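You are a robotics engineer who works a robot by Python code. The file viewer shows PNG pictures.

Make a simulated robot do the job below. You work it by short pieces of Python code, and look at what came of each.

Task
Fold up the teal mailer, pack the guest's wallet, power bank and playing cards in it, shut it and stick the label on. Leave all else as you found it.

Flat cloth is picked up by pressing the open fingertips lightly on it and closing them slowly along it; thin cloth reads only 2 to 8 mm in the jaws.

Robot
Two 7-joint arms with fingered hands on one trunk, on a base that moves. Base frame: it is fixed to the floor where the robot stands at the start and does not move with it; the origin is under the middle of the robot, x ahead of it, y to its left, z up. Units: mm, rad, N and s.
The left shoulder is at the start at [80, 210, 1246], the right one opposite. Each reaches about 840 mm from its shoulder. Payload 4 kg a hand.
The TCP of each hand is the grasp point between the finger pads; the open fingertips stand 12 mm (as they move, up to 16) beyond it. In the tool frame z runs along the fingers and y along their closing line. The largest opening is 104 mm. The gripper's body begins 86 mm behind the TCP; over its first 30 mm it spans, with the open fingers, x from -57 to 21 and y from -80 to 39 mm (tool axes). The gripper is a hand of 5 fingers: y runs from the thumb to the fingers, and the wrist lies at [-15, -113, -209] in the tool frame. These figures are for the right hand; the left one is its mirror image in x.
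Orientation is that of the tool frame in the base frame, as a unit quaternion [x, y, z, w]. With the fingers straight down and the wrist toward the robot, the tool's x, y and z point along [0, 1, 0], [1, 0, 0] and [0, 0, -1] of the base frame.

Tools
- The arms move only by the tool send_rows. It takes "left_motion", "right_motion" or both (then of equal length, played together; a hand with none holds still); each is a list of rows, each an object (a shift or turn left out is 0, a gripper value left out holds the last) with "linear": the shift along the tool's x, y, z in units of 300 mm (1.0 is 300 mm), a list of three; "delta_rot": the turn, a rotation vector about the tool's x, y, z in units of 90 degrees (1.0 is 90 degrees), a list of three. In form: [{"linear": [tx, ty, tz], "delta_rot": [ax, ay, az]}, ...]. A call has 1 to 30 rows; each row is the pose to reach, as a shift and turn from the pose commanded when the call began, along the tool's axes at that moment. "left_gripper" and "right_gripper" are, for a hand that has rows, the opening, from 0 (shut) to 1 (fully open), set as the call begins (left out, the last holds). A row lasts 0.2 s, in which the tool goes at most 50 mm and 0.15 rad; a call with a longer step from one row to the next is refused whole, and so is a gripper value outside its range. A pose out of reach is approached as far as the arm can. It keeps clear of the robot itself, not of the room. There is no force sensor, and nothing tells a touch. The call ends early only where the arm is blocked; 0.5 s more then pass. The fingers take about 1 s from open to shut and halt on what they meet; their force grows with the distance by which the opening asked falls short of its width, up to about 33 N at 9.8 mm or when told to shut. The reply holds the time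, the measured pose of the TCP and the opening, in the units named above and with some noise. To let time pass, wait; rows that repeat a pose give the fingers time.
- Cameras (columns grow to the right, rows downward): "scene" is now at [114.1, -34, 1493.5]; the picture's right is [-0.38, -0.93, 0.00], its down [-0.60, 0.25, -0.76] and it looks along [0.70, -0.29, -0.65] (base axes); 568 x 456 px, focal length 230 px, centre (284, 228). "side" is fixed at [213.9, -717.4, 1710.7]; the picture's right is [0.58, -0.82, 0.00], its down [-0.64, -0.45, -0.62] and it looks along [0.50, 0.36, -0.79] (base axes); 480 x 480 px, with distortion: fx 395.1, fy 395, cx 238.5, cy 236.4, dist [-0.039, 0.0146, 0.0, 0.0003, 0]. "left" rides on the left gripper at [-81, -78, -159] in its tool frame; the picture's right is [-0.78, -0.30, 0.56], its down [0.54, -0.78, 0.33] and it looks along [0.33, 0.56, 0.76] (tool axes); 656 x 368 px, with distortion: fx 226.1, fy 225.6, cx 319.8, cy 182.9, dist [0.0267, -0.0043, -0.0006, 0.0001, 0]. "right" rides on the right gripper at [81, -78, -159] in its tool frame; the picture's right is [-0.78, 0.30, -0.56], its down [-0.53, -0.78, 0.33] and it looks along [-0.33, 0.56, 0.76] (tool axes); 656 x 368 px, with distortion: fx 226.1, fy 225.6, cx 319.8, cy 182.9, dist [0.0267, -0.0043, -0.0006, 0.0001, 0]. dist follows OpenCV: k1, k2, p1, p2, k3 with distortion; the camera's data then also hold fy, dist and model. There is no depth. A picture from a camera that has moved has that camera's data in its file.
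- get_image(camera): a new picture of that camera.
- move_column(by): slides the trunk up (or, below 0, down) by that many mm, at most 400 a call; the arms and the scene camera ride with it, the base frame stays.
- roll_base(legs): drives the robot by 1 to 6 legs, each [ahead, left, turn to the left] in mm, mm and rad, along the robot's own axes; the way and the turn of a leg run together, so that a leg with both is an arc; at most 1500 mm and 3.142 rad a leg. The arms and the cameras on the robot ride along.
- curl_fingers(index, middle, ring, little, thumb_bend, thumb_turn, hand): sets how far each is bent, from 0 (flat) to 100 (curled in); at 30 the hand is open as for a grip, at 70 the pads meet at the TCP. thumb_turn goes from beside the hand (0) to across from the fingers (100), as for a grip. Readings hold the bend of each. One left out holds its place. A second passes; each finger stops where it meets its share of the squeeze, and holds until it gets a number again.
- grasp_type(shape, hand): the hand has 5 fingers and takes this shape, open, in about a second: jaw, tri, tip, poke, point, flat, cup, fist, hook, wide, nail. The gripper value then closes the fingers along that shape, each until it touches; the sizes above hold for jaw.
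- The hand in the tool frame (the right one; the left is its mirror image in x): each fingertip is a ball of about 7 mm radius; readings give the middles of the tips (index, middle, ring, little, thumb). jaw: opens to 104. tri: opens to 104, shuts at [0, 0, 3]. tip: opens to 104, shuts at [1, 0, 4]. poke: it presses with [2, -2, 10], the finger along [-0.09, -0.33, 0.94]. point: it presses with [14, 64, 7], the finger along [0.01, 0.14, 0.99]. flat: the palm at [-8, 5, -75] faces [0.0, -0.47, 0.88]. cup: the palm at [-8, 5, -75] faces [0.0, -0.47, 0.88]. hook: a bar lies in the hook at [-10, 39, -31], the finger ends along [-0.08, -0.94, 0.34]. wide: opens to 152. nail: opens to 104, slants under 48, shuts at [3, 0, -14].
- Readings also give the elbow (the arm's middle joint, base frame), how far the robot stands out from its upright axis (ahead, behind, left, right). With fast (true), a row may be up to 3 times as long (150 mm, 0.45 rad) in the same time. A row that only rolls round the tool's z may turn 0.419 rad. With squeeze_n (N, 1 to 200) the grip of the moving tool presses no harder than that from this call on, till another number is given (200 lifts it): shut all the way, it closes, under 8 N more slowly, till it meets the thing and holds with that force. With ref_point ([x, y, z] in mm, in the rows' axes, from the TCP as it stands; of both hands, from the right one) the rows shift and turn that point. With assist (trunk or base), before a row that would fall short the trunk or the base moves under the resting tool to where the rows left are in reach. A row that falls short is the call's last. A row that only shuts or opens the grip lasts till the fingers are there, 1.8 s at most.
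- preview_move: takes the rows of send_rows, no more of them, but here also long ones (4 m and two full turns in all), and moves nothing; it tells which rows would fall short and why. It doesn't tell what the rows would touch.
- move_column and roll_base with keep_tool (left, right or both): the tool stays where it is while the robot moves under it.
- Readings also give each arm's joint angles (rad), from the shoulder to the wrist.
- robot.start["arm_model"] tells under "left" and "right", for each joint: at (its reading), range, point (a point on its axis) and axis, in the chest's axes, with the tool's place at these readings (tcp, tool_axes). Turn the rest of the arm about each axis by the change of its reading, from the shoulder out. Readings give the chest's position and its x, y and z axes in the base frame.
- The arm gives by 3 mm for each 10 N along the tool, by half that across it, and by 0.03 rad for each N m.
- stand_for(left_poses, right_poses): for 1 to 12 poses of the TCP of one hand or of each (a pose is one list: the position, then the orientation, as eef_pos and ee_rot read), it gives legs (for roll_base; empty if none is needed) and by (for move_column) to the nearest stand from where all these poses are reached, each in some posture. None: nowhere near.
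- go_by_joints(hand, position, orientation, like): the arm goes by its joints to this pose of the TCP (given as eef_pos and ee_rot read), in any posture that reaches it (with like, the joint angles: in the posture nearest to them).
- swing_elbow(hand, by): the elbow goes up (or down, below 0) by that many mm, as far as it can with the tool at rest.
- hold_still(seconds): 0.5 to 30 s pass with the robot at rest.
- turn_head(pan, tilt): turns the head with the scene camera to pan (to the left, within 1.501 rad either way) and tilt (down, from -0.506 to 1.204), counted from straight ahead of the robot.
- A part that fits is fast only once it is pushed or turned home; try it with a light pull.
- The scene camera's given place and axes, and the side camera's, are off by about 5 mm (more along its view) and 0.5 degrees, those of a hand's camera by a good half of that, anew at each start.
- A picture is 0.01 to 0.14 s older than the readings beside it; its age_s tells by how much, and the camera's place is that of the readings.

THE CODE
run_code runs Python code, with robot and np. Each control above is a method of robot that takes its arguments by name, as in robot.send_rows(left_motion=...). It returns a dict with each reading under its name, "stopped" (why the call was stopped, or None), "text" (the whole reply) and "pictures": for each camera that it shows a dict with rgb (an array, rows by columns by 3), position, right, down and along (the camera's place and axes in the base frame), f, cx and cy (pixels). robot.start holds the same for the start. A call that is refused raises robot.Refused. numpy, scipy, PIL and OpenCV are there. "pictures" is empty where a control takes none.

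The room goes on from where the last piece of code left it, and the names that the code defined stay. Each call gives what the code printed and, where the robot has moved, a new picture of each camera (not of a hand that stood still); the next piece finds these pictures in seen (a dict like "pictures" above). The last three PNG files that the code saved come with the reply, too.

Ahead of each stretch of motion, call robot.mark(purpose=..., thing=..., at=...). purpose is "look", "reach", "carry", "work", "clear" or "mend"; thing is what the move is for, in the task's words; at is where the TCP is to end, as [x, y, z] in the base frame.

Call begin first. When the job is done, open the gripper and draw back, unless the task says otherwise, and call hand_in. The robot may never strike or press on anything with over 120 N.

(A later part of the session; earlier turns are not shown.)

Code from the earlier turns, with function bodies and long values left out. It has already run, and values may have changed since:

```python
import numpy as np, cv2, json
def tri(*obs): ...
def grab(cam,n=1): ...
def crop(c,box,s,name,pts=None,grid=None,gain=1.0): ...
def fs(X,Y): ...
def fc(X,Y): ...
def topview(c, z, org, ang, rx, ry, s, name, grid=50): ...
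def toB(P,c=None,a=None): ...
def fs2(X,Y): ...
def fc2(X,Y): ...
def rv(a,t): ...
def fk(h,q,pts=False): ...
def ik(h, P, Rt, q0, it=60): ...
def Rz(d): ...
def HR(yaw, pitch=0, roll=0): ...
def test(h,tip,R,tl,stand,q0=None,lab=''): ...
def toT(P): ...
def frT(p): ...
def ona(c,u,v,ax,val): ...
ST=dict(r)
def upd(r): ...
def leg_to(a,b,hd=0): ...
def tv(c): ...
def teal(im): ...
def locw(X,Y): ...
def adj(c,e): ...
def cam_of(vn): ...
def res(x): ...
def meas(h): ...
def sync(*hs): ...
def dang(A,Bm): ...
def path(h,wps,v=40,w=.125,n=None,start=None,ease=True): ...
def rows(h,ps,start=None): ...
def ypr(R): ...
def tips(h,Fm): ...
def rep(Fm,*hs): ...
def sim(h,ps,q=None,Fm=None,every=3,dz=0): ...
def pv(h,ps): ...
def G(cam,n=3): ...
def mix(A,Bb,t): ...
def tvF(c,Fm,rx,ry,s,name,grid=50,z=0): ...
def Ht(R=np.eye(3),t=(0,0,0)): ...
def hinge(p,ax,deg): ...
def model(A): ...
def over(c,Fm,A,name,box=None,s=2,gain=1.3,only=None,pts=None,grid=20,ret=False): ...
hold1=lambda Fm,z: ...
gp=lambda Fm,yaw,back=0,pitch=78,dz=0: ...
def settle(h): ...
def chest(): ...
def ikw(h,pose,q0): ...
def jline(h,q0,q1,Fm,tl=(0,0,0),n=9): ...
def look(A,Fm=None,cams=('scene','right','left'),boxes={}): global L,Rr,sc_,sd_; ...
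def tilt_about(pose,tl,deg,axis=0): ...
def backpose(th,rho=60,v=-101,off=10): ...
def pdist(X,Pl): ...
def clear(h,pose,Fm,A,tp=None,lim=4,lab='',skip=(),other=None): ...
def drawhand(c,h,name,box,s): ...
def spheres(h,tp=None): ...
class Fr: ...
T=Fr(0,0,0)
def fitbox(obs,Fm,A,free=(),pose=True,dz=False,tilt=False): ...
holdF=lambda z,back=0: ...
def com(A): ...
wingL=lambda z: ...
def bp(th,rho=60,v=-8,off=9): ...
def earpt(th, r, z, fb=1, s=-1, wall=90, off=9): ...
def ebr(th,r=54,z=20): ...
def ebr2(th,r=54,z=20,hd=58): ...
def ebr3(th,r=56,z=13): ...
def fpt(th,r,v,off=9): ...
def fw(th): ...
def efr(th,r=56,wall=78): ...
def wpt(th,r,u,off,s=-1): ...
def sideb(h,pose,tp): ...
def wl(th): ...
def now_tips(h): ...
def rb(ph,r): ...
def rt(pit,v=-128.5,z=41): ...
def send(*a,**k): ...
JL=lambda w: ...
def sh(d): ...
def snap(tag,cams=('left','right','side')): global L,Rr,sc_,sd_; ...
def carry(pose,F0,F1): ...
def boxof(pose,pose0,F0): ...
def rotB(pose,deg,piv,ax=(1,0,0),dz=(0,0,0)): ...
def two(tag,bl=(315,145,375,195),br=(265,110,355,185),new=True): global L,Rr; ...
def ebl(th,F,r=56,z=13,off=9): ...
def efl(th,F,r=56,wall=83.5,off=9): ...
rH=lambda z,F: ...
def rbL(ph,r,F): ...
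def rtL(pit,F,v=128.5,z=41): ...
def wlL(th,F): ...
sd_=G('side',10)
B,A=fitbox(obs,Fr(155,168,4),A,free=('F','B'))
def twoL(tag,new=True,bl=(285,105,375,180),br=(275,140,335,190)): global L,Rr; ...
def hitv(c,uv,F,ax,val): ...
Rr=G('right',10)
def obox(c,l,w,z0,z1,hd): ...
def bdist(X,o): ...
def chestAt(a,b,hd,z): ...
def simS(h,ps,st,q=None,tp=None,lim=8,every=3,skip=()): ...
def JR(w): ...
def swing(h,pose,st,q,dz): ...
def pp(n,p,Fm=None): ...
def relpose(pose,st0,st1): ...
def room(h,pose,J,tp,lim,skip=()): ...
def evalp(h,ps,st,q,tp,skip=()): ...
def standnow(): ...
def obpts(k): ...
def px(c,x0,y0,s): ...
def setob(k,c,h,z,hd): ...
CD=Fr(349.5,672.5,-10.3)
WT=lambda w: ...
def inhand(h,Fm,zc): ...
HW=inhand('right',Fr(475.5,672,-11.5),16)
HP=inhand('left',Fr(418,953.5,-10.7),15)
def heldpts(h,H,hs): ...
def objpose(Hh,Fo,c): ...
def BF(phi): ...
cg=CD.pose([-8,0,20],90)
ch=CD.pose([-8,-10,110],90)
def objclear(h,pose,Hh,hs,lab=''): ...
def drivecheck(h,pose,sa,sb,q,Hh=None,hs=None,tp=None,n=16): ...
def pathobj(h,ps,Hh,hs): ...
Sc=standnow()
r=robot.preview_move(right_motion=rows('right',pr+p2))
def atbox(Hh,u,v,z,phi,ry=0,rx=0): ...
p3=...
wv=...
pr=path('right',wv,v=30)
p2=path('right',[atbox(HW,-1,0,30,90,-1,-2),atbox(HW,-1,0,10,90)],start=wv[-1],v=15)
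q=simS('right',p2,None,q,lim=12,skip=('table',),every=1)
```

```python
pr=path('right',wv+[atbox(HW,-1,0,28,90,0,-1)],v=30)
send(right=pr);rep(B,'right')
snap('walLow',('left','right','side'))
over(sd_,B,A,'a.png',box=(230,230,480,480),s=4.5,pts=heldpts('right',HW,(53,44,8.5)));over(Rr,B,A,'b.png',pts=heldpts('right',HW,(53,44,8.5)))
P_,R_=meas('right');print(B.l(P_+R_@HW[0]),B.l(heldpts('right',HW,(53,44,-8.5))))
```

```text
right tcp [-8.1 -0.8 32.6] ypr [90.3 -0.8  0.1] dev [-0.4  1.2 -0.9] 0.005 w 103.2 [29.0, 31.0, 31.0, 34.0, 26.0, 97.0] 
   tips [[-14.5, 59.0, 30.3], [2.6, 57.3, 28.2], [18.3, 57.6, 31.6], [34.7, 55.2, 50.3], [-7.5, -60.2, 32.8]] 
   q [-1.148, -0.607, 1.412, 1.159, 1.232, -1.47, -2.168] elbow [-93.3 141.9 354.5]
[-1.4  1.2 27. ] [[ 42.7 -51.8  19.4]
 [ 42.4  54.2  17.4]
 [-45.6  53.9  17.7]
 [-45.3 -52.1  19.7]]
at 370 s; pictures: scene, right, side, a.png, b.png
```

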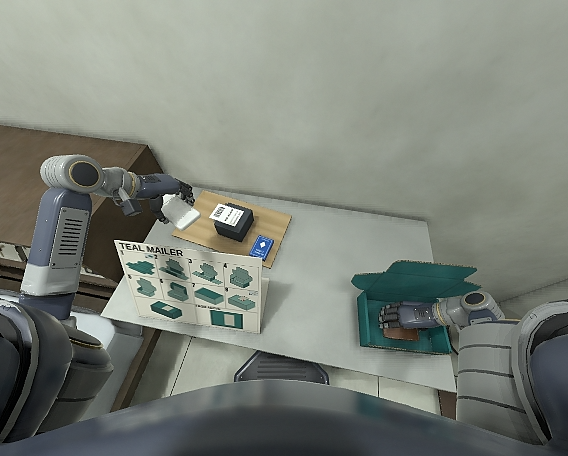

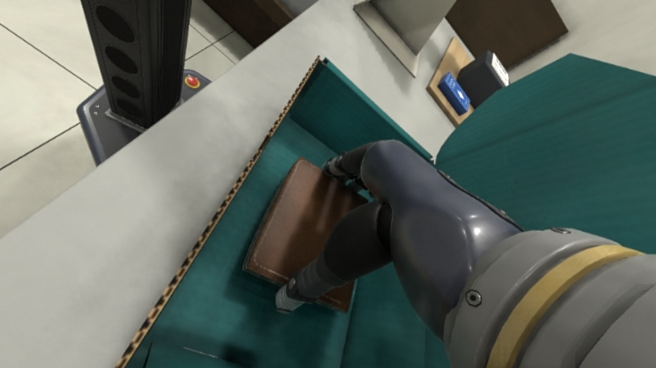

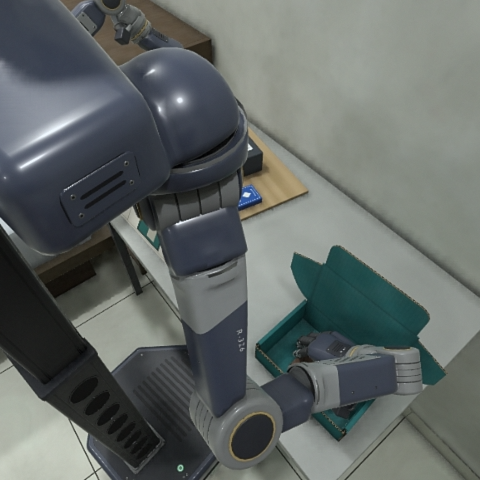

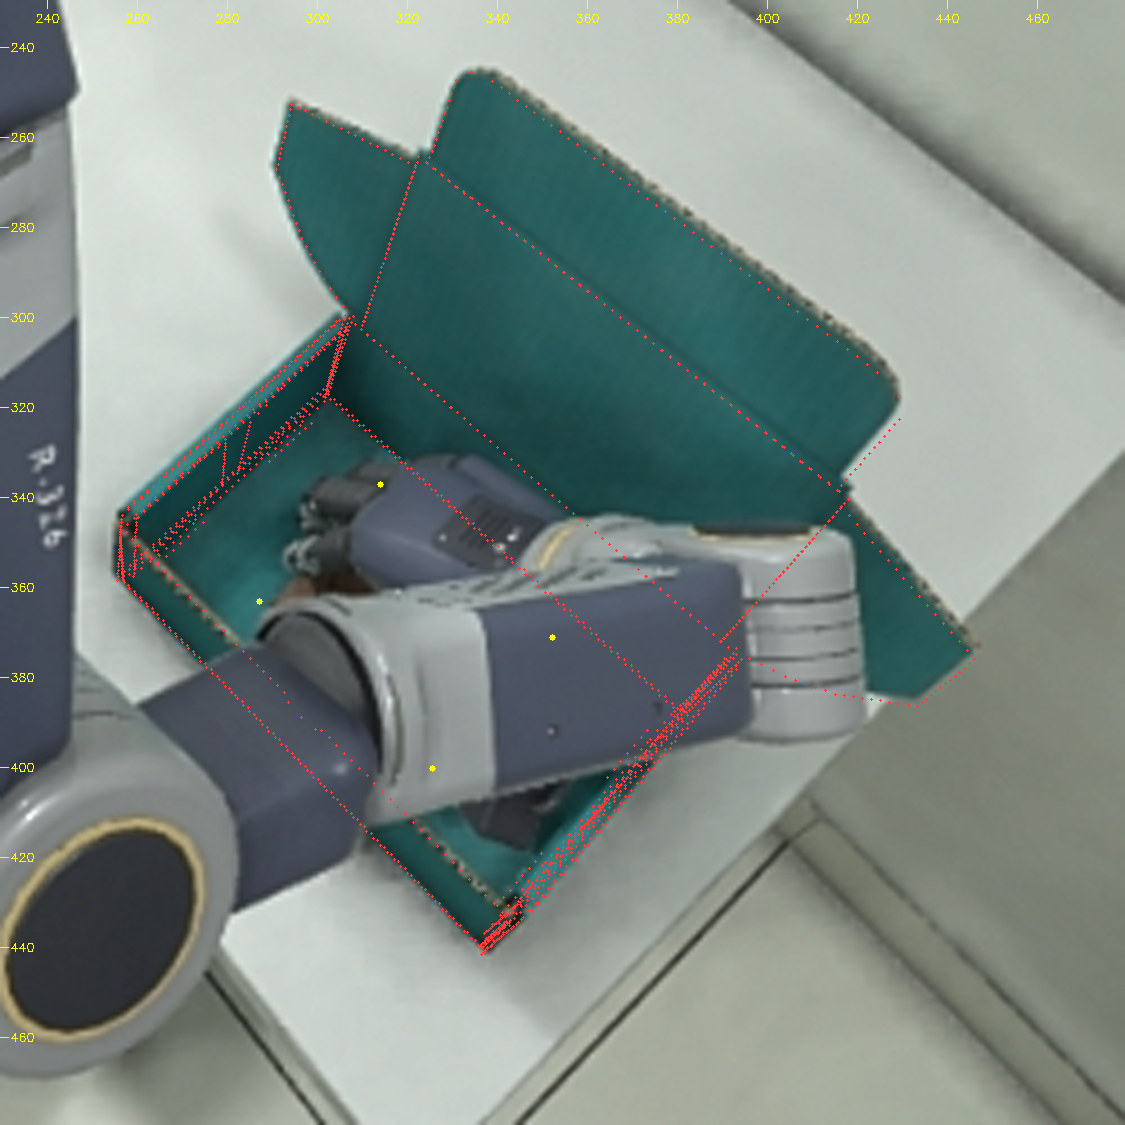

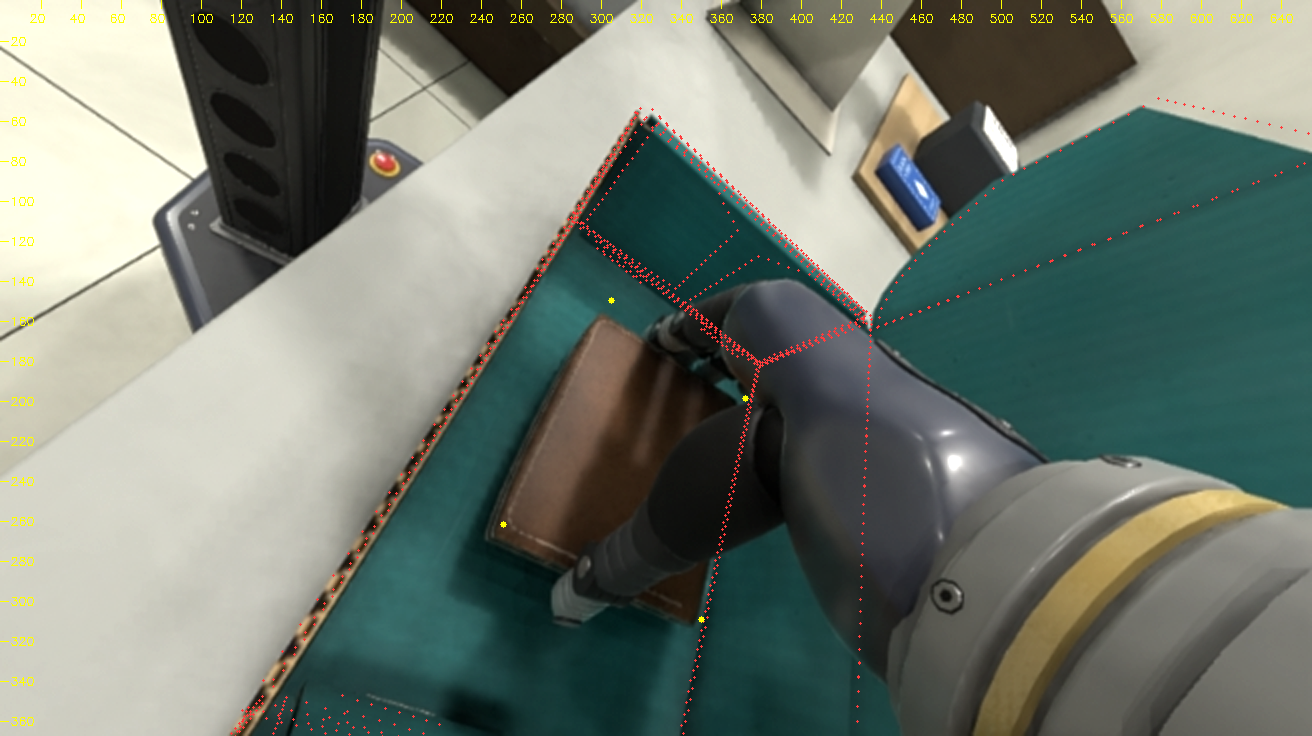

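```python
w5=atbox(HW,0,1,9,90)
send(right=path('right',[w5],v=8));rep(B,'right')
robot.mark(purpose='clear',thing='wallet',at=w5[0].tolist())
send(right=[w5]*2,rg=120/152);rep(B,'right')
snap('walDown',('right','side'))
over(Rr,B,A,'b.png',box=(140,100,500,368),s=4,pts=B.w([[sx*44,sy*53,17] for sx in(-1,1) for sy in(-1,1)]),only=('base',))
ch=CD.pose([-8,-6,85],90)
p3=path('right',[atbox(HW,-3,0,70,90,-5,-6),atbox(HW,-10,25,108,86,-8,-12),B.pose([-22,140,120],80),B.pose([15,300,125],78),ch],v=36);simS('right',p3,None,None,JR(110),lim=14,skip=('table','wallet'),every=2)
print(robot.preview_move(right_motion=rows('right',p3))['text'][:100])
```

```text
right tcp [-8.  -0.1 13.7] ypr [90.3  0.4  0.5] dev [-1.3  1.  -0.8] 0.010 w 103.1 [29.0, 31.0, 31.0, 34.0, 25.0, 97.0] 
   tips [[-13.6, 60.2, 12.0], [2.8, 58.1, 10.5], [18.5, 58.4, 13.8], [35.0, 55.6, 32.3], [-7.1, -61.2, 12.3]] 
   q [-1.215, -0.592, 1.443, 1.058, 1.255, -1.443, -2.215] elbow [-84.8 145.1 351. ]
right tcp [-7.2  0.  13.6] ypr [90.3  0.4  0.4] dev [-0.5  1.1 -0.9] 0.008 w 119.2 [26.0, 26.0, 25.0, 19.0, 4.0, 98.0] 
   tips [[-14.3, 66.7, 16.2], [3.5, 67.2, 14.1], [20.8, 68.9, 18.1], [35.4, 65.6, 38.7], [-7.0, -68.0, 16.4]] 
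   q [-1.213, -0.592, 1.442, 1.058, 1.253, -1.44, -2.218] elbow [-84.8 145.1 351. ]
0 e0 [-1.11, -0.6, 1.39, 1.19, 1.22, -1.45, -2.17] el [-102.  149.  352.] wr [165.  59. 248.] {'fore:box.lid': 36, 'fore:box.tuck': 35, 'fore:box.fR': 38}
2 e0 [-0.75, -0.63, 1.19, 1.64, 1.09, -1.47, -1.99] el [-160.  173.  360.] wr [130.  99. 328.] {}
4 e0 [-0.6, -0.61, 0.99, 1.79, 1.05, -1.46, -1.8] el [-176.  194.  358.] wr [120. 148. 338.] {}
6 e0 [-0.54, -0.56, 0.8, 1.84, 1.05, -1.44, -1.61] el [-173.  207.  350.] wr [127. 198. 329.] {}
8 e0 [-0.54, -0.51, 0.56, 1.91, 0.9, -1.3, -1.39] el [-165.  210.  345.] wr [130. 271. 332.] {}
10 e0 [-0.58, -0.38, 0.4, 1.89, 0.74, -1.24, -1.17] el [-134.  225.  326.] wr [144. 340. 334.] {}
12 e0 [-0.63, -0.21, 0.33, 1.78, 0.61, -1.22, -1.04] el [-95. 255. 308.] wr [170. 396. 333.] {}
13 e0 [-0.65, -0.1, 0.32, 1.7, 0.56, -1.22, -1.0] el [-74. 276. 301.] wr [187. 423. 330.] {'idxP:card': 38, 'idxD:card': 39, 'palm:card': 44}
14 e0 [-0.66, 0.01, 0.31, 1.59, 0.52, -1.21, -0.98] el [-51. 300. 297.] wr [208. 450. 325.] {'idxP:card': 36, 'palm:card': 33}
15 e0 [-0.66, 0.12, 0.31, 1.47, 0.49, -1.19, -0.98] el [-28. 325. 297.] wr [231. 476. 320.] {'palm:card': 42}
16 e0 [-0.65, 0.24, 0.31, 1.31, 0.46, -1.16, -1.0] el [ -3. 352. 302.] wr [258. 500. 314.] {}
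17 e0 [-0.62, 0.37, 0.32, 1.13, 0.43, -1.11, -1.04] el [ 24. 378. 311.] wr [287. 524. 306.] {'cam:card': 25}
18 e0 [-0.58, 0.51, 0.32, 0.91, 0.41, -1.04, -1.09] el [ 56. 403. 327.] wr [319. 545. 298.] {'cam:card': 16}
19 e0 [-0.55, 0.59, 0.32, 0.8, 0.41, -1.0, -1.12] el [ 72. 414. 337.] wr [335. 554. 294.] {'cam:card': 26}
every row is in reach
right fingertips at the last pose, as now bent (base frame): [[901.0, -197.0,
at 373 s; pictures: scene, right, side, b.png
```

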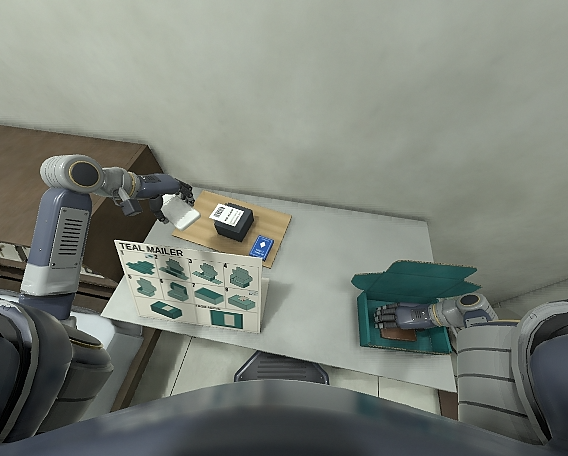

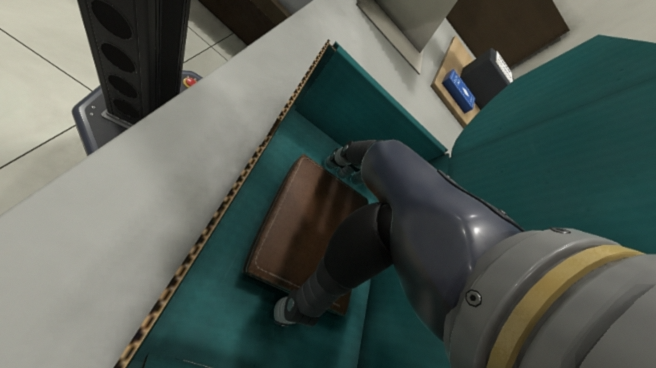

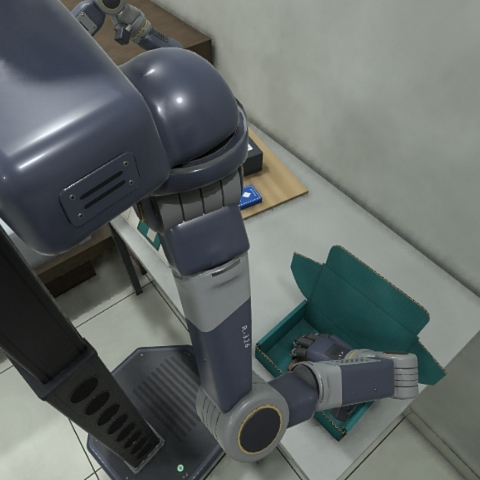

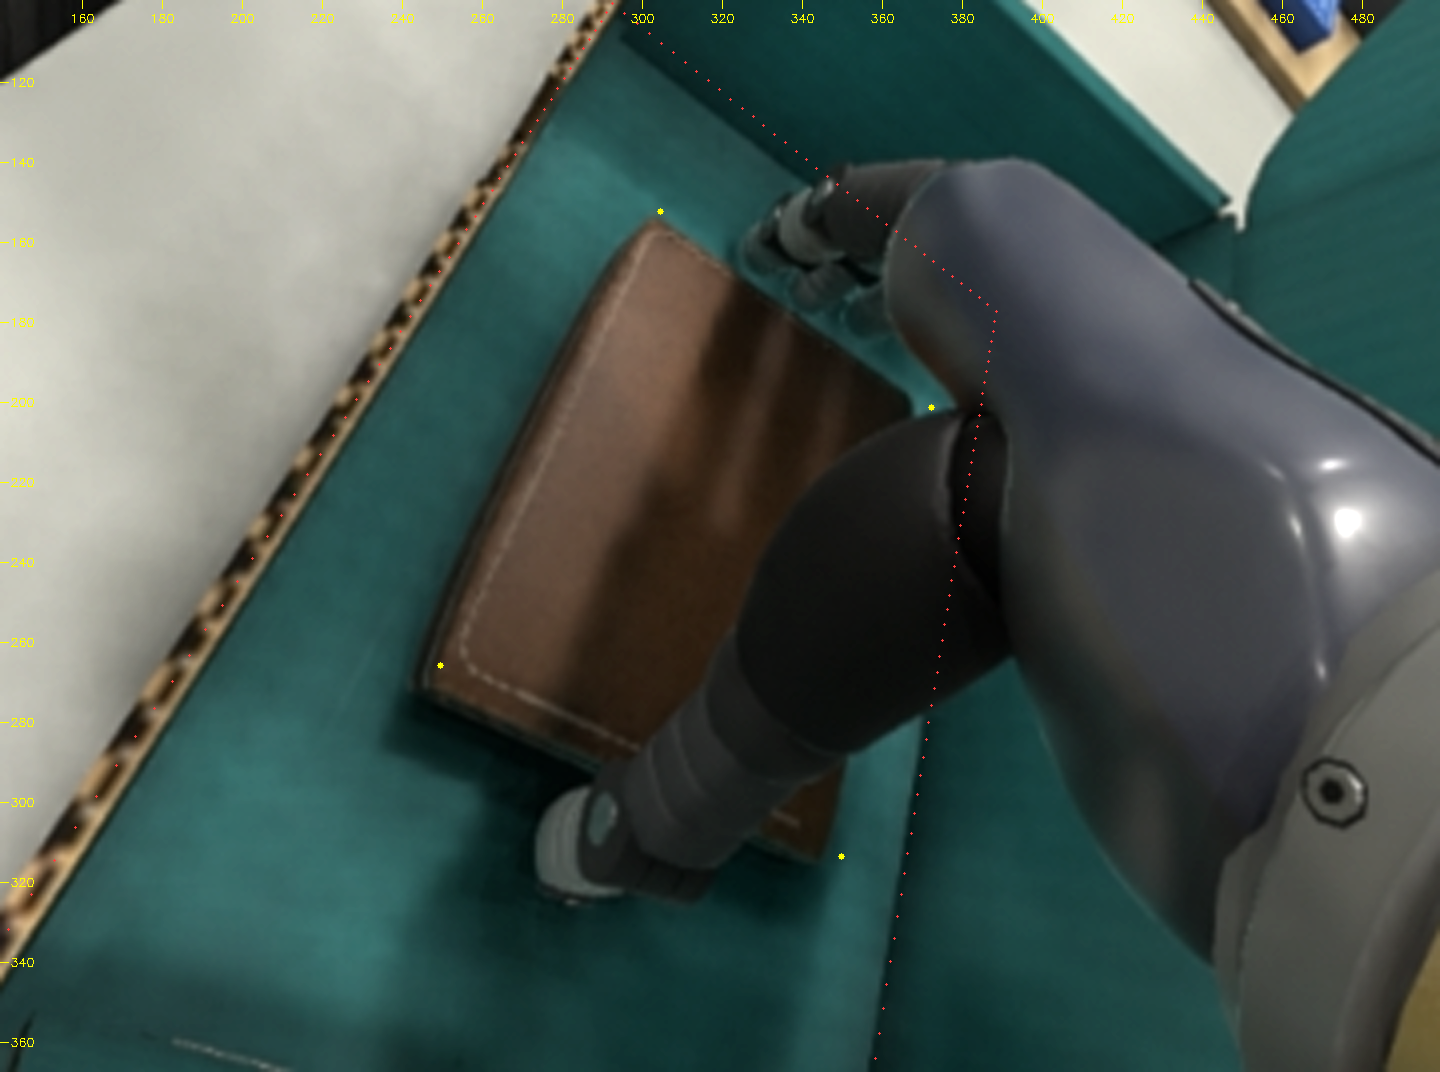

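```python
ch=CD.pose([-6,-16,62],90)
p3=path('right',[atbox(HW,-3,0,70,90,-5,-6),atbox(HW,-10,25,108,86,-8,-12),B.pose([-22,140,120],80),B.pose([35,270,112],78),T.pose([318,545,80],79),ch],v=38)
e,m,o,qs=evalp('right',p3,Sc,np.array(ST['right_joint angles']),JR(120),('table','wallet'));print(e,o)
if e<2 and min(list(o.values())+[99])>=12:
    robot.mark(purpose='reach',thing='playing cards',at=CD.w([-8,0,20]).tolist())
    send(right=p3);rep(CD,'right')
    snap('hoverC',('right','left'))
    over(Rr,B,None,'b.png',box=(140,80,500,368),s=4,pts=np.vstack([obpts('cards'),obpts('printer')]))
```

```text
0.09405591818772774 {'fore:box.lid': 37, 'fore:box.tuck': 35, 'fore:box.fR': 39, 'cam:card': 39}
right tcp [ -5.6 -13.9  60. ] ypr [90.2 -0.1  0.1] dev [ 0.4  2.1 -2. ] 0.004 w 119.1 [26.0, 26.0, 25.0, 21.0, 4.0, 98.0] 
   tips [[-12.6, 52.8, 61.9], [5.3, 53.3, 59.9], [22.5, 55.0, 64.0], [37.1, 51.8, 84.7], [-5.5, -81.9, 63.5]] 
   q [-0.618, 0.592, 0.515, 0.744, 0.344, -0.976, -1.234] elbow [ 64.8 424.9 339.2]
at 378 s; pictures: scene, right, side, b.png
```

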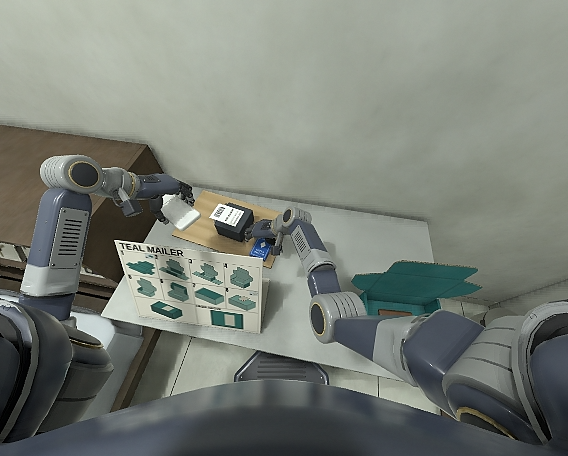

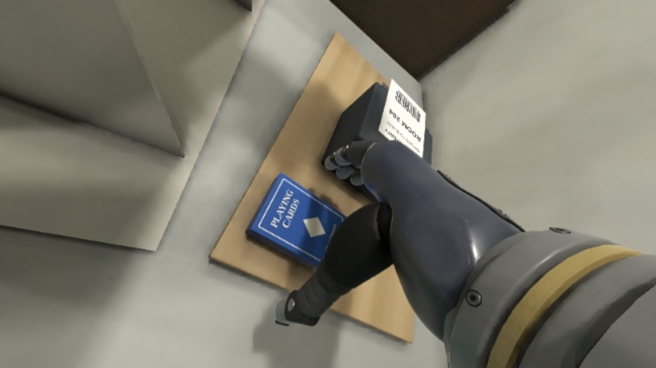

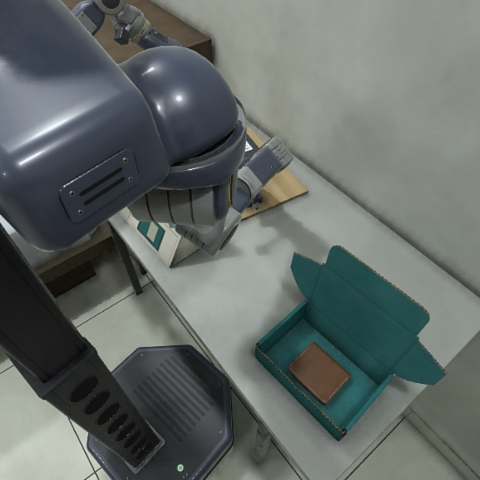

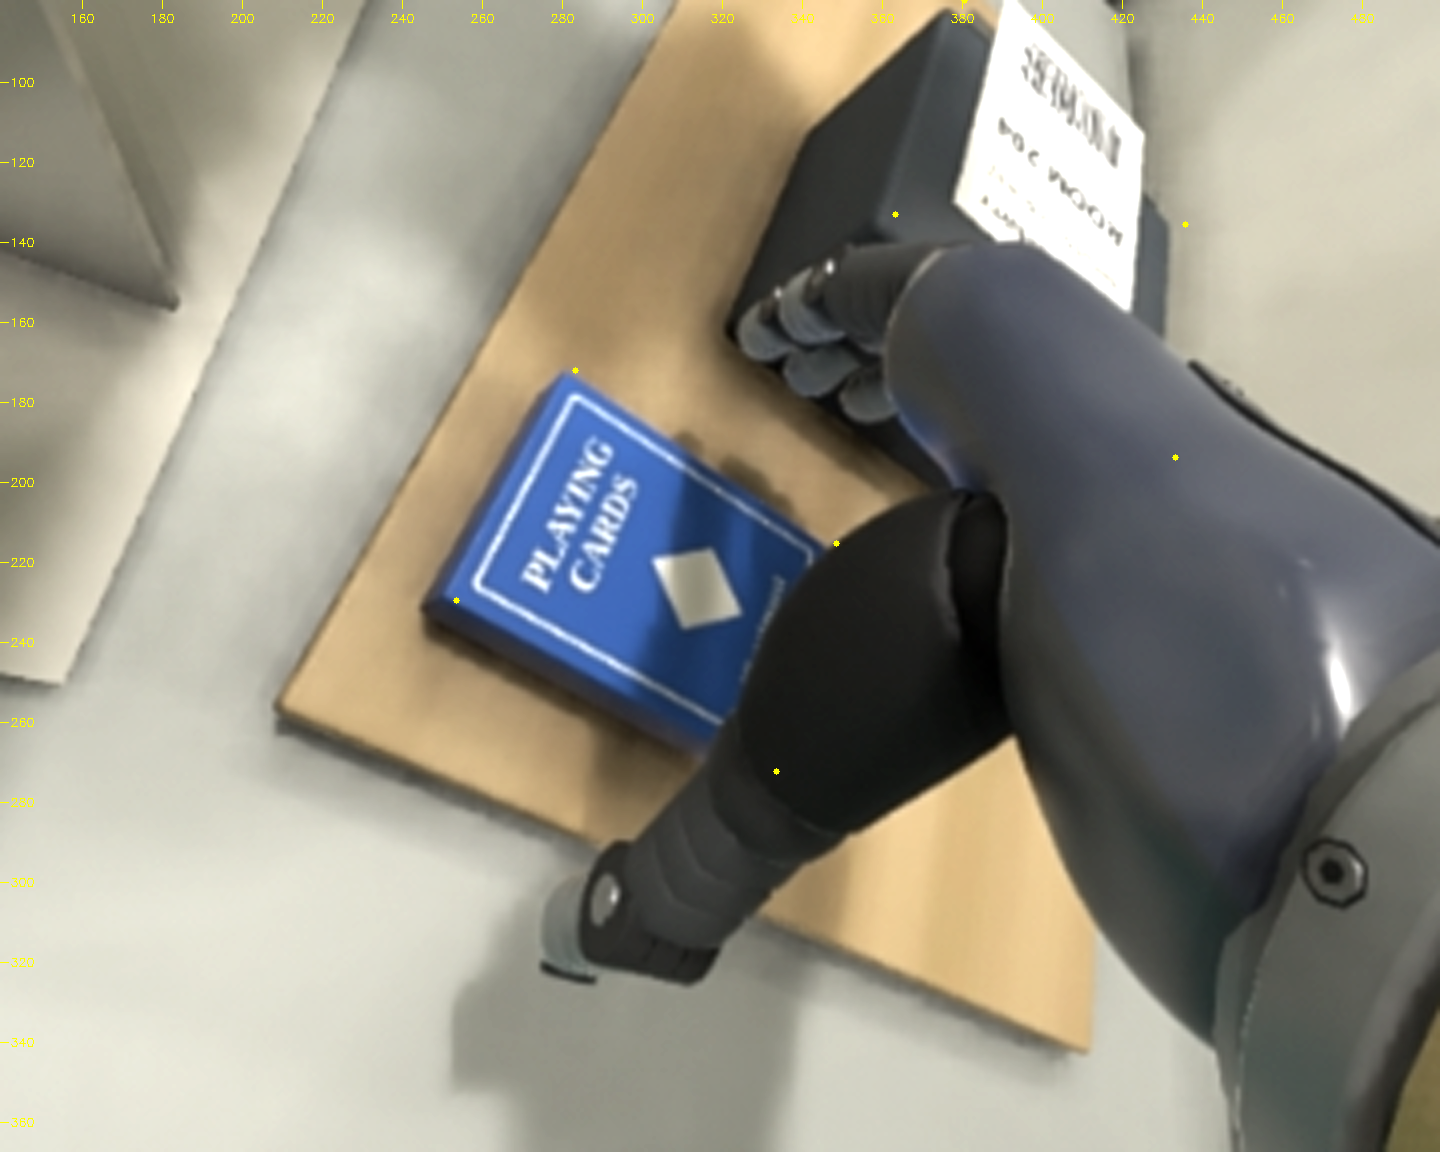

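```python
cg=CD.pose([-9,-1.5,23],90)
send(right=path('right',[CD.pose([-8,-3,50],90),cg],v=14),rg=86/152);rep(CD,'right')
send(right=[cg]*5,rg=0,squeeze_n=15);rep(CD,'right')
HC=inhand('right',Fr(348.5,672.5,-10.3),17);print(HC[0])
robot.mark(purpose='carry',thing='playing cards',at=B.w([0,0,48]).tolist())
snap('gripC',('right',))
over(Rr,B,None,'b.png',box=(140,80,500,368),s=4,pts=heldpts('right',HC,(45.5,33,10)))
```

```text
right tcp [-9.  -0.5 21.9] ypr [90.1 -0.1 -0. ] dev [ 0.   1.  -1.1] 0.002 w 89.3 [39.0, 38.0, 37.0, 37.0, 34.0, 99.0] 
   tips [[-15.4, 45.1, 17.2], [1.5, 47.0, 18.2], [17.8, 50.8, 22.4], [34.7, 50.3, 38.2], [-9.5, -46.3, 17.7]] 
   q [-0.565, 0.672, 0.511, 0.469, 0.365, -0.803, -1.33] elbow [ 88.1 433.2 351.2]
right tcp [-9.4 -0.4 21.8] ypr [90.2 -0.2 -0.1] dev [-0.4  1.1 -1.2] 0.005 w 60.1 [48.0, 48.0, 48.0, 52.0, 46.0, 99.0] 
   tips [[-15.8, 36.6, 18.3], [1.7, 36.1, 18.0], [19.7, 35.2, 21.9], [33.4, 31.7, 34.3], [-10.0, -40.3, 18.8]] 
   q [-0.567, 0.672, 0.511, 0.469, 0.365, -0.803, -1.33] elbow [ 88.1 433.2 351.2]
[-8.4  0.2  4.8]
at 382 s; pictures: scene, right, side, b.png
```

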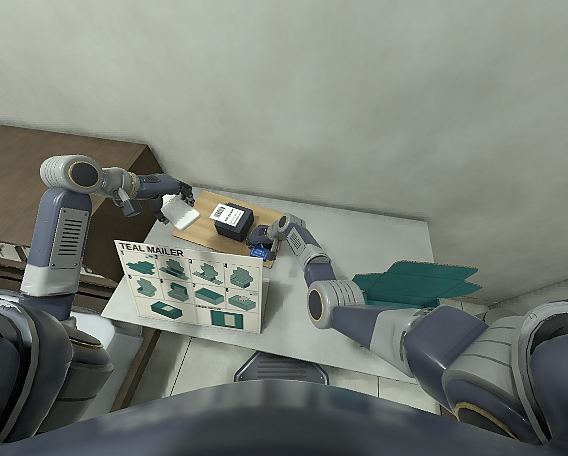

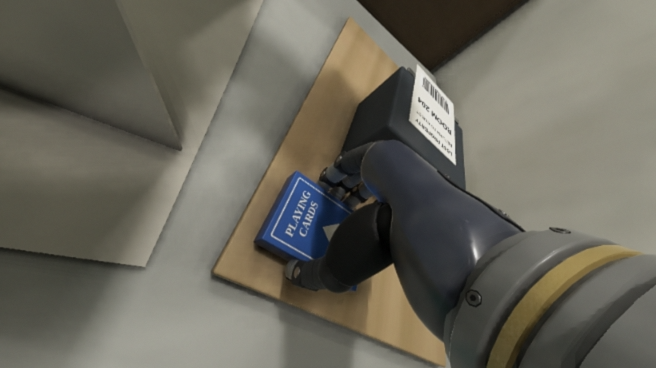

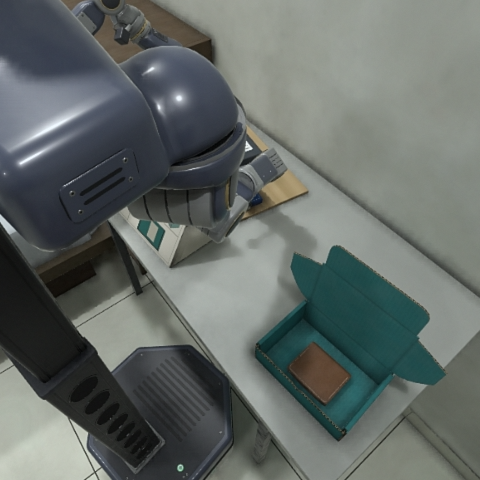

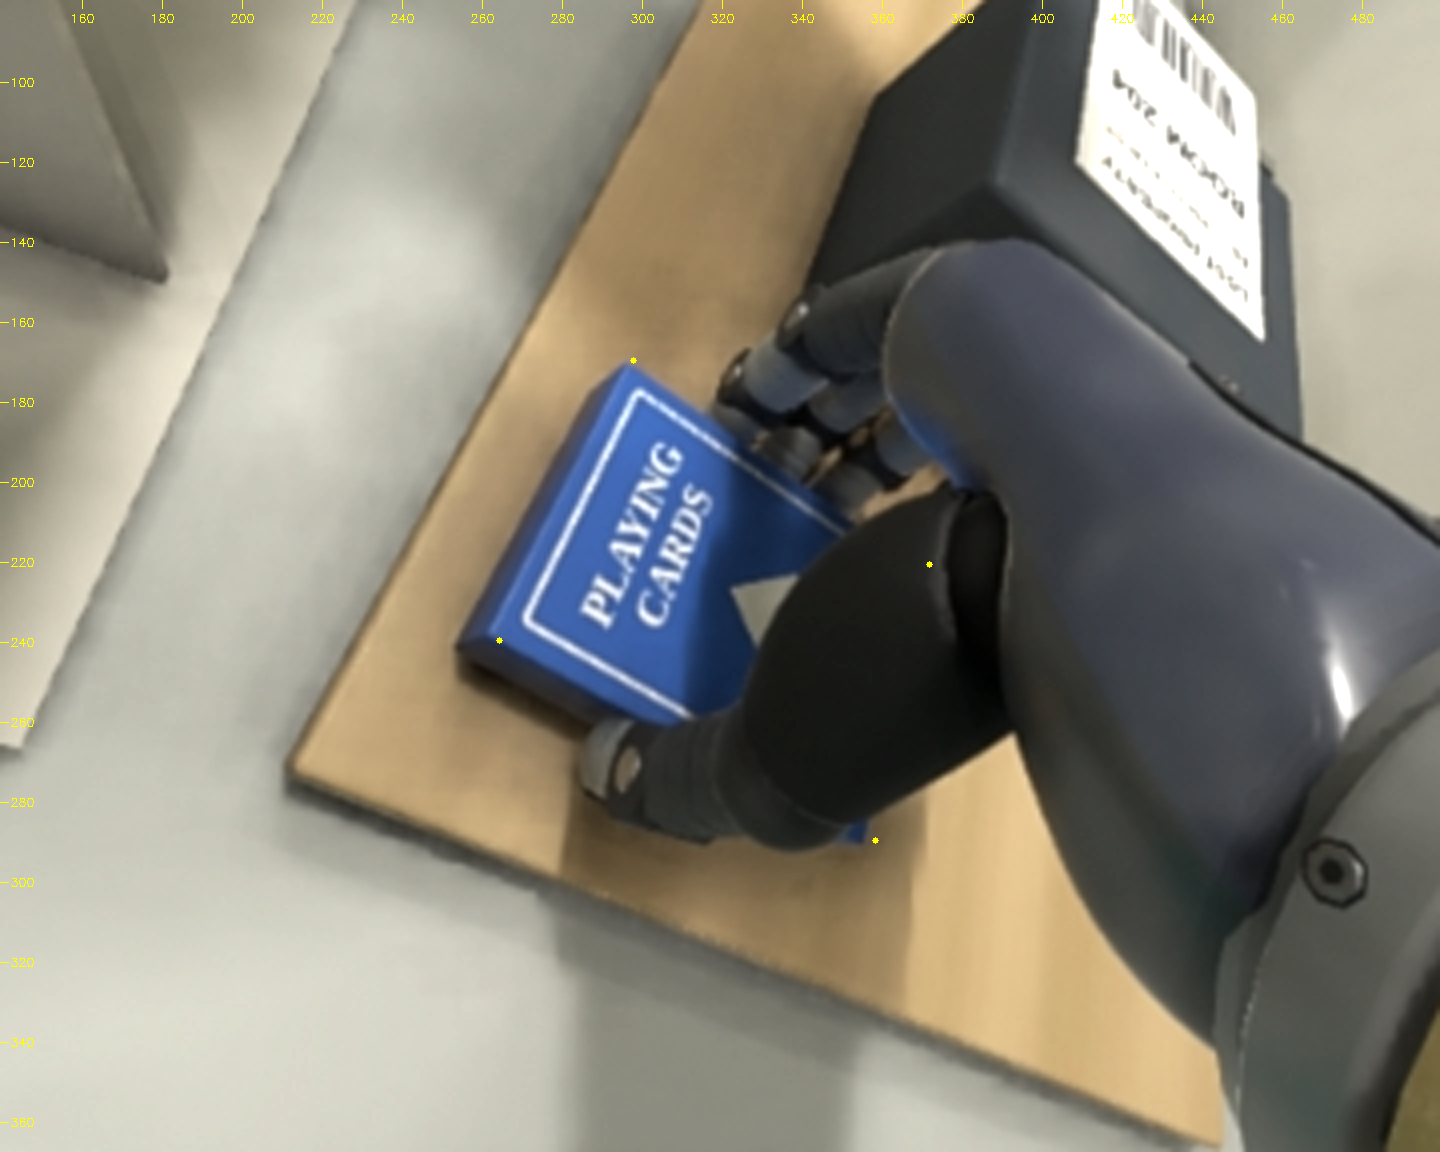

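```python
def HSR(h,psi,p,roll=0):
    s=1 if h=='right' else -1;a,b=np.radians(psi),np.radians(p)
    z=np.array([np.cos(a)*np.cos(b),s*np.sin(a)*np.cos(b),-np.sin(b)]);y=np.array([np.sin(a),-s*np.cos(a),0]);x=np.cross(y,z)
    return np.c_[x,y,z]@rv([0,0,1],np.radians(-s*roll))
def hs(h,pt,psi,p,tl=(0,0,3),roll=0,Fm=None):
    Fm=Fm or B;R=Fm.R@HSR(h,psi,p,roll);return (Fm.w(pt)-R@np.array(tl,float),R)
def lidfr(phi,Aa=None):
    b=np.radians((Aa or A)['B']);f=np.radians(phi)
    return np.array([76.5+80*np.cos(b),0,-1+80*np.sin(b)]),np.array([-np.cos(f),0,np.sin(f)]),np.array([-np.sin(f),0,-np.cos(f)])
def FP(h,phi,th,s=102,d=54):
    H,e,n=lidfr(phi);t=np.radians(th);return H+s*e+d*np.sin(t)*n+[0,(107+d*np.cos(t))*(1 if h=='left' else -1),0]
def TP(phi,tau,t,v=0,off=0):
    H,e,n=lidfr(phi);a=np.radians(tau);return H+149.5*e+t*(np.cos(a)*e+np.sin(a)*n)-off*(np.cos(a)*n-np.sin(a)*e)+[0,v,0]
def LP(phi,s,v=0,off=0):
    H,e,n=lidfr(phi);return H+s*e-off*n+[0,v,0]
def AA(phi,th=0,tau=0,thL=None): return dict(A,lid=180-A['B']-phi,fR=th,fL=th if thL is None else thL,tuck=tau)
def standB(u,v,z,hd=0):
    p=T.l(B.w([u,v,0]));return (p[0],p[1],B.phi+hd,z)
P0=180-A['B']
def seqs():
    Ls=[('pb hover',atbox(HP,-10,10,130,-90)),('pb',atbox(HP,0,0,26,-90)),('up',atbox(HP,-20,20,130,-90)),('pre',hs('left',FP('left',P0,0,d=100)+[-25,0,0],50,15)),('pinch',hs('left',FP('left',P0,0),50,12)),('f45',hs('left',FP('left',P0,45),33,15)),('f97',hs('left',FP('left',P0,97),32,18)),('lid42',hs('left',FP('left',42,95),32,25)),('off',hs('left',FP('left',42,95)+[-10,70,40],40,35)),('top',B.pose(LP(42,105,15,9),-80,0,tl=(0,0,3))),('shut',B.pose(LP(0,105,15,9),-80,0,tl=(0,0,3)))]
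    Rs=[('c hover',atbox(HC,-15,-10,140,-90)),('cards',atbox(HC,0,0,44,-90)),('up',atbox(HC,-30,0,180,-90)),('over',B.pose([50,0,335],0,15)),('tuck0',B.pose(TP(P0,0,58),0,22,tl=(0,0,3))),('tuck50',B.pose(TP(P0,50,58),0,55,tl=(0,0,3))),('tuck100',B.pose(TP(P0,100,58),0,72,tl=(0,0,3))),('out',B.pose([-50,-40,215],10,70)),('pre',hs('right',FP('right',P0,0,d=100)+[-25,0,0],50,15)),('pinch',hs('right',FP('right',P0,0),50,12)),('f45',hs('right',FP('right',P0,45),33,15)),('f97',hs('right',FP('right',P0,97),32,18)),('lid42',hs('right',FP('right',42,95),32,25)),('off',hs('right',FP('right',42,95)+[-50,-40,30],35,30)),('t48',B.pose(TP(40,48,55,0,9),10,30,tl=(0,0,3))),('t103',B.pose(TP(38,103,55,0,9),10,55,tl=(0,0,3))),('in',B.pose(TP(22,103,50,0,9),10,65,tl=(0,0,3)))]
    return Ls,Rs
Ls,Rs=seqs();pp('pb',Ls[1][1],B);pp('c',Rs[1][1],B)
def runseq(h,seq,st,q,start):
    C,Ax=chestAt(*st)
    for n,p in seq:
        em=0;m6=0;m2=9
        for P,R in path(h,[p],start=start):
            q,e,er,J=ik(h,Ax.T@(P-C),Ax.T@R,q,60);em=max(em,e+100*er);m6=max(m6,abs(q[5]));m2=min(m2,abs(q[1]))
        W=B.l(J@Ax.T+C);start=p;print('  %-8s e%.0f j6max %.2f j2min %.2f'%(n,em,m6,m2),q.round(2).tolist(),'el',W[3].round(),'wr',W[5].round())
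for st in (standB(-560,0,1330),):
    print(st)
    runseq('left',Ls,st,np.array(ST['left_joint angles']),relpose(meas('left'),Sc,st))
    runseq('right',Rs,st,np.array([0.07,0.72,-0.88,1.77,0.05,-1.82,0.91]),relpose(T.pose([440,665,335],-5),(-40,680,0,1440),st))
```

```text
pb [-1.7 11.3 32.1] [179.9   0.2   3.2]
c [-0.2  8.4 48.8] [ 0.2 -0.2 -0.1]
(np.float64(-402.27275514013206), np.float64(126.84840535320834), np.float64(4.196864876400901), 1330)
  pb hover e27 j6max 1.90 j2min 0.82 [-0.29, 1.34, -1.27, 0.06, 1.52, -1.9, -2.8] el [-198.  147.  413.] wr [ 72.  28. 356.]
  pb       e60 j6max 1.86 j2min 1.19 [-0.3, 1.19, -1.27, 0.06, 1.51, -1.68, -2.83] el [-213.  149.  371.] wr [ 45.  31. 271.]
  up       e51 j6max 1.91 j2min 1.21 [-0.28, 1.33, -1.27, 0.06, 1.51, -1.91, -2.81] el [-198.  150.  411.] wr [ 73.  34. 352.]
  pre      e12 j6max 1.90 j2min 1.31 [0.93, 1.31, -2.32, 1.45, -0.98, -0.7, -2.32] el [-319.  455.  423.] wr [-165.  294.  221.]
  pinch    e0 j6max 0.73 j2min 1.23 [0.79, 1.23, -2.25, 1.36, -0.92, -0.73, -2.35] el [-292.  426.  401.] wr [-141.  249.  210.]
  f45      e0 j6max 1.17 j2min 1.13 [0.73, 1.13, -2.19, 1.57, -0.52, -1.17, -2.79] el [-288.  408.  371.] wr [-193.  164.  222.]
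  f97      e0 j6max 1.30 j2min 1.09 [0.61, 1.09, -2.12, 1.61, -0.42, -1.3, -2.92] el [-270.  380.  358.] wr [-207.  114.  234.]
  lid42    e0 j6max 1.38 j2min 0.96 [0.64, 0.96, -2.29, 1.6, -0.47, -1.38, -2.9] el [-287.  374.  328.] wr [-262.  111.  183.]
  off      e0 j6max 1.35 j2min 1.02 [0.84, 1.35, -2.41, 1.87, -0.29, -1.14, -2.97] el [-295.  441.  436.] wr [-256.  203.  257.]
  top      e23 j6max 1.11 j2min 1.38 [0.2, 1.76, -2.54, 1.15, -2.83, -0.55, -1.74] el [-199.  280.  562.] wr [-25. 150. 354.]
  shut     e21 j6max 0.48 j2min 1.62 [0.2, 1.62, -2.54, 1.17, -2.83, -0.42, -1.85] el [-192.  281.  518.] wr [-53. 144. 290.]
  c hover  e0 j6max 1.75 j2min 0.69 [0.08, 0.7, -0.9, 1.44, 0.08, -1.44, 0.83] el [-301. -240.  251.] wr [-128.  -17.  355.]
  cards    e0 j6max 1.38 j2min 0.64 [0.03, 0.64, -0.94, 1.16, 0.01, -1.14, 0.91] el [-313. -230.  241.] wr [-113.   -7.  259.]
  up       e0 j6max 1.57 j2min 0.64 [0.04, 0.75, -0.88, 1.52, 0.1, -1.57, 0.85] el [-288. -233.  260.] wr [-143.   -7.  395.]
  over     e0 j6max 1.59 j2min 0.78 [0.01, 1.05, -0.79, 1.47, 0.11, -1.57, 0.78] el [-229. -227.  328.] wr [-114.  -15.  508.]
  tuck0    e0 j6max 1.45 j2min 0.94 [0.05, 0.94, -0.87, 1.41, -0.04, -1.32, 0.85] el [-248. -236.  302.] wr [-100.  -15.  441.]
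  tuck50   e0 j6max 1.29 j2min 0.50 [0.25, 0.5, -1.18, 1.58, -1.02, -0.98, 1.36] el [-354. -261.  221.] wr [-199.  -15.  296.]
  tuck100  e0 j6max 1.06 j2min 0.40 [0.31, 0.41, -1.35, 1.29, -1.66, -1.06, 1.98] el [-379. -262.  211.] wr [-211.  -15.  178.]
  out      e0 j6max 0.99 j2min 0.24 [1.25, 0.4, -2.18, 1.61, -1.82, -0.87, 2.1] el [-458. -334.  216.] wr [-279.  -95.  180.]
  pre      e0 j6max 0.85 j2min 0.41 [1.26, 0.73, -1.73, 1.44, -0.77, -0.14, 2.94] el [-439. -408.  267.] wr [-164. -294.  222.]
  pinch    e0 j6max 0.15 j2min 0.60 [1.05, 0.6, -1.53, 1.36, -0.86, -0.14, 2.94] el [-416. -366.  240.] wr [-141. -249.  211.]
  f45      e0 j6max 0.68 j2min 0.45 [1.1, 0.45, -1.7, 1.57, -0.85, -0.68, 2.8] el [-439. -337.  220.] wr [-193. -164.  223.]
  f97      e0 j6max 0.86 j2min 0.40 [0.94, 0.4, -1.64, 1.61, -0.83, -0.86, 2.72] el [-428. -317.  213.] wr [-207. -114.  234.]
  lid42    e0 j6max 0.92 j2min 0.35 [1.29, 0.38, -2.12, 1.6, -0.93, -0.92, 2.81] el [-465. -330.  214.] wr [-262. -111.  184.]
  off      e0 j6max 1.01 j2min 0.52 [1.48, 0.65, -2.36, 1.9, -0.73, -1.01, 2.73] el [-478. -403.  258.] wr [-305. -159.  231.]
  t48      e0 j6max 1.30 j2min 0.65 [0.61, 0.78, -1.91, 1.92, -0.41, -1.3, 1.42] el [-316. -349.  281.] wr [-290.  -50.  303.]
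  t103     e0 j6max 1.28 j2min 0.65 [0.64, 0.65, -2.18, 1.51, -1.17, -1.28, 2.01] el [-339. -336.  257.] wr [-303.  -56.  154.]
  in       e0 j6max 1.41 j2min 0.54 [0.52, 0.54, -2.18, 1.19, -1.4, -1.41, 2.27] el [-348. -306.  237.] wr [-311.  -56.   74.]
at 382 s; pictures: none, as the robot has not moved
```

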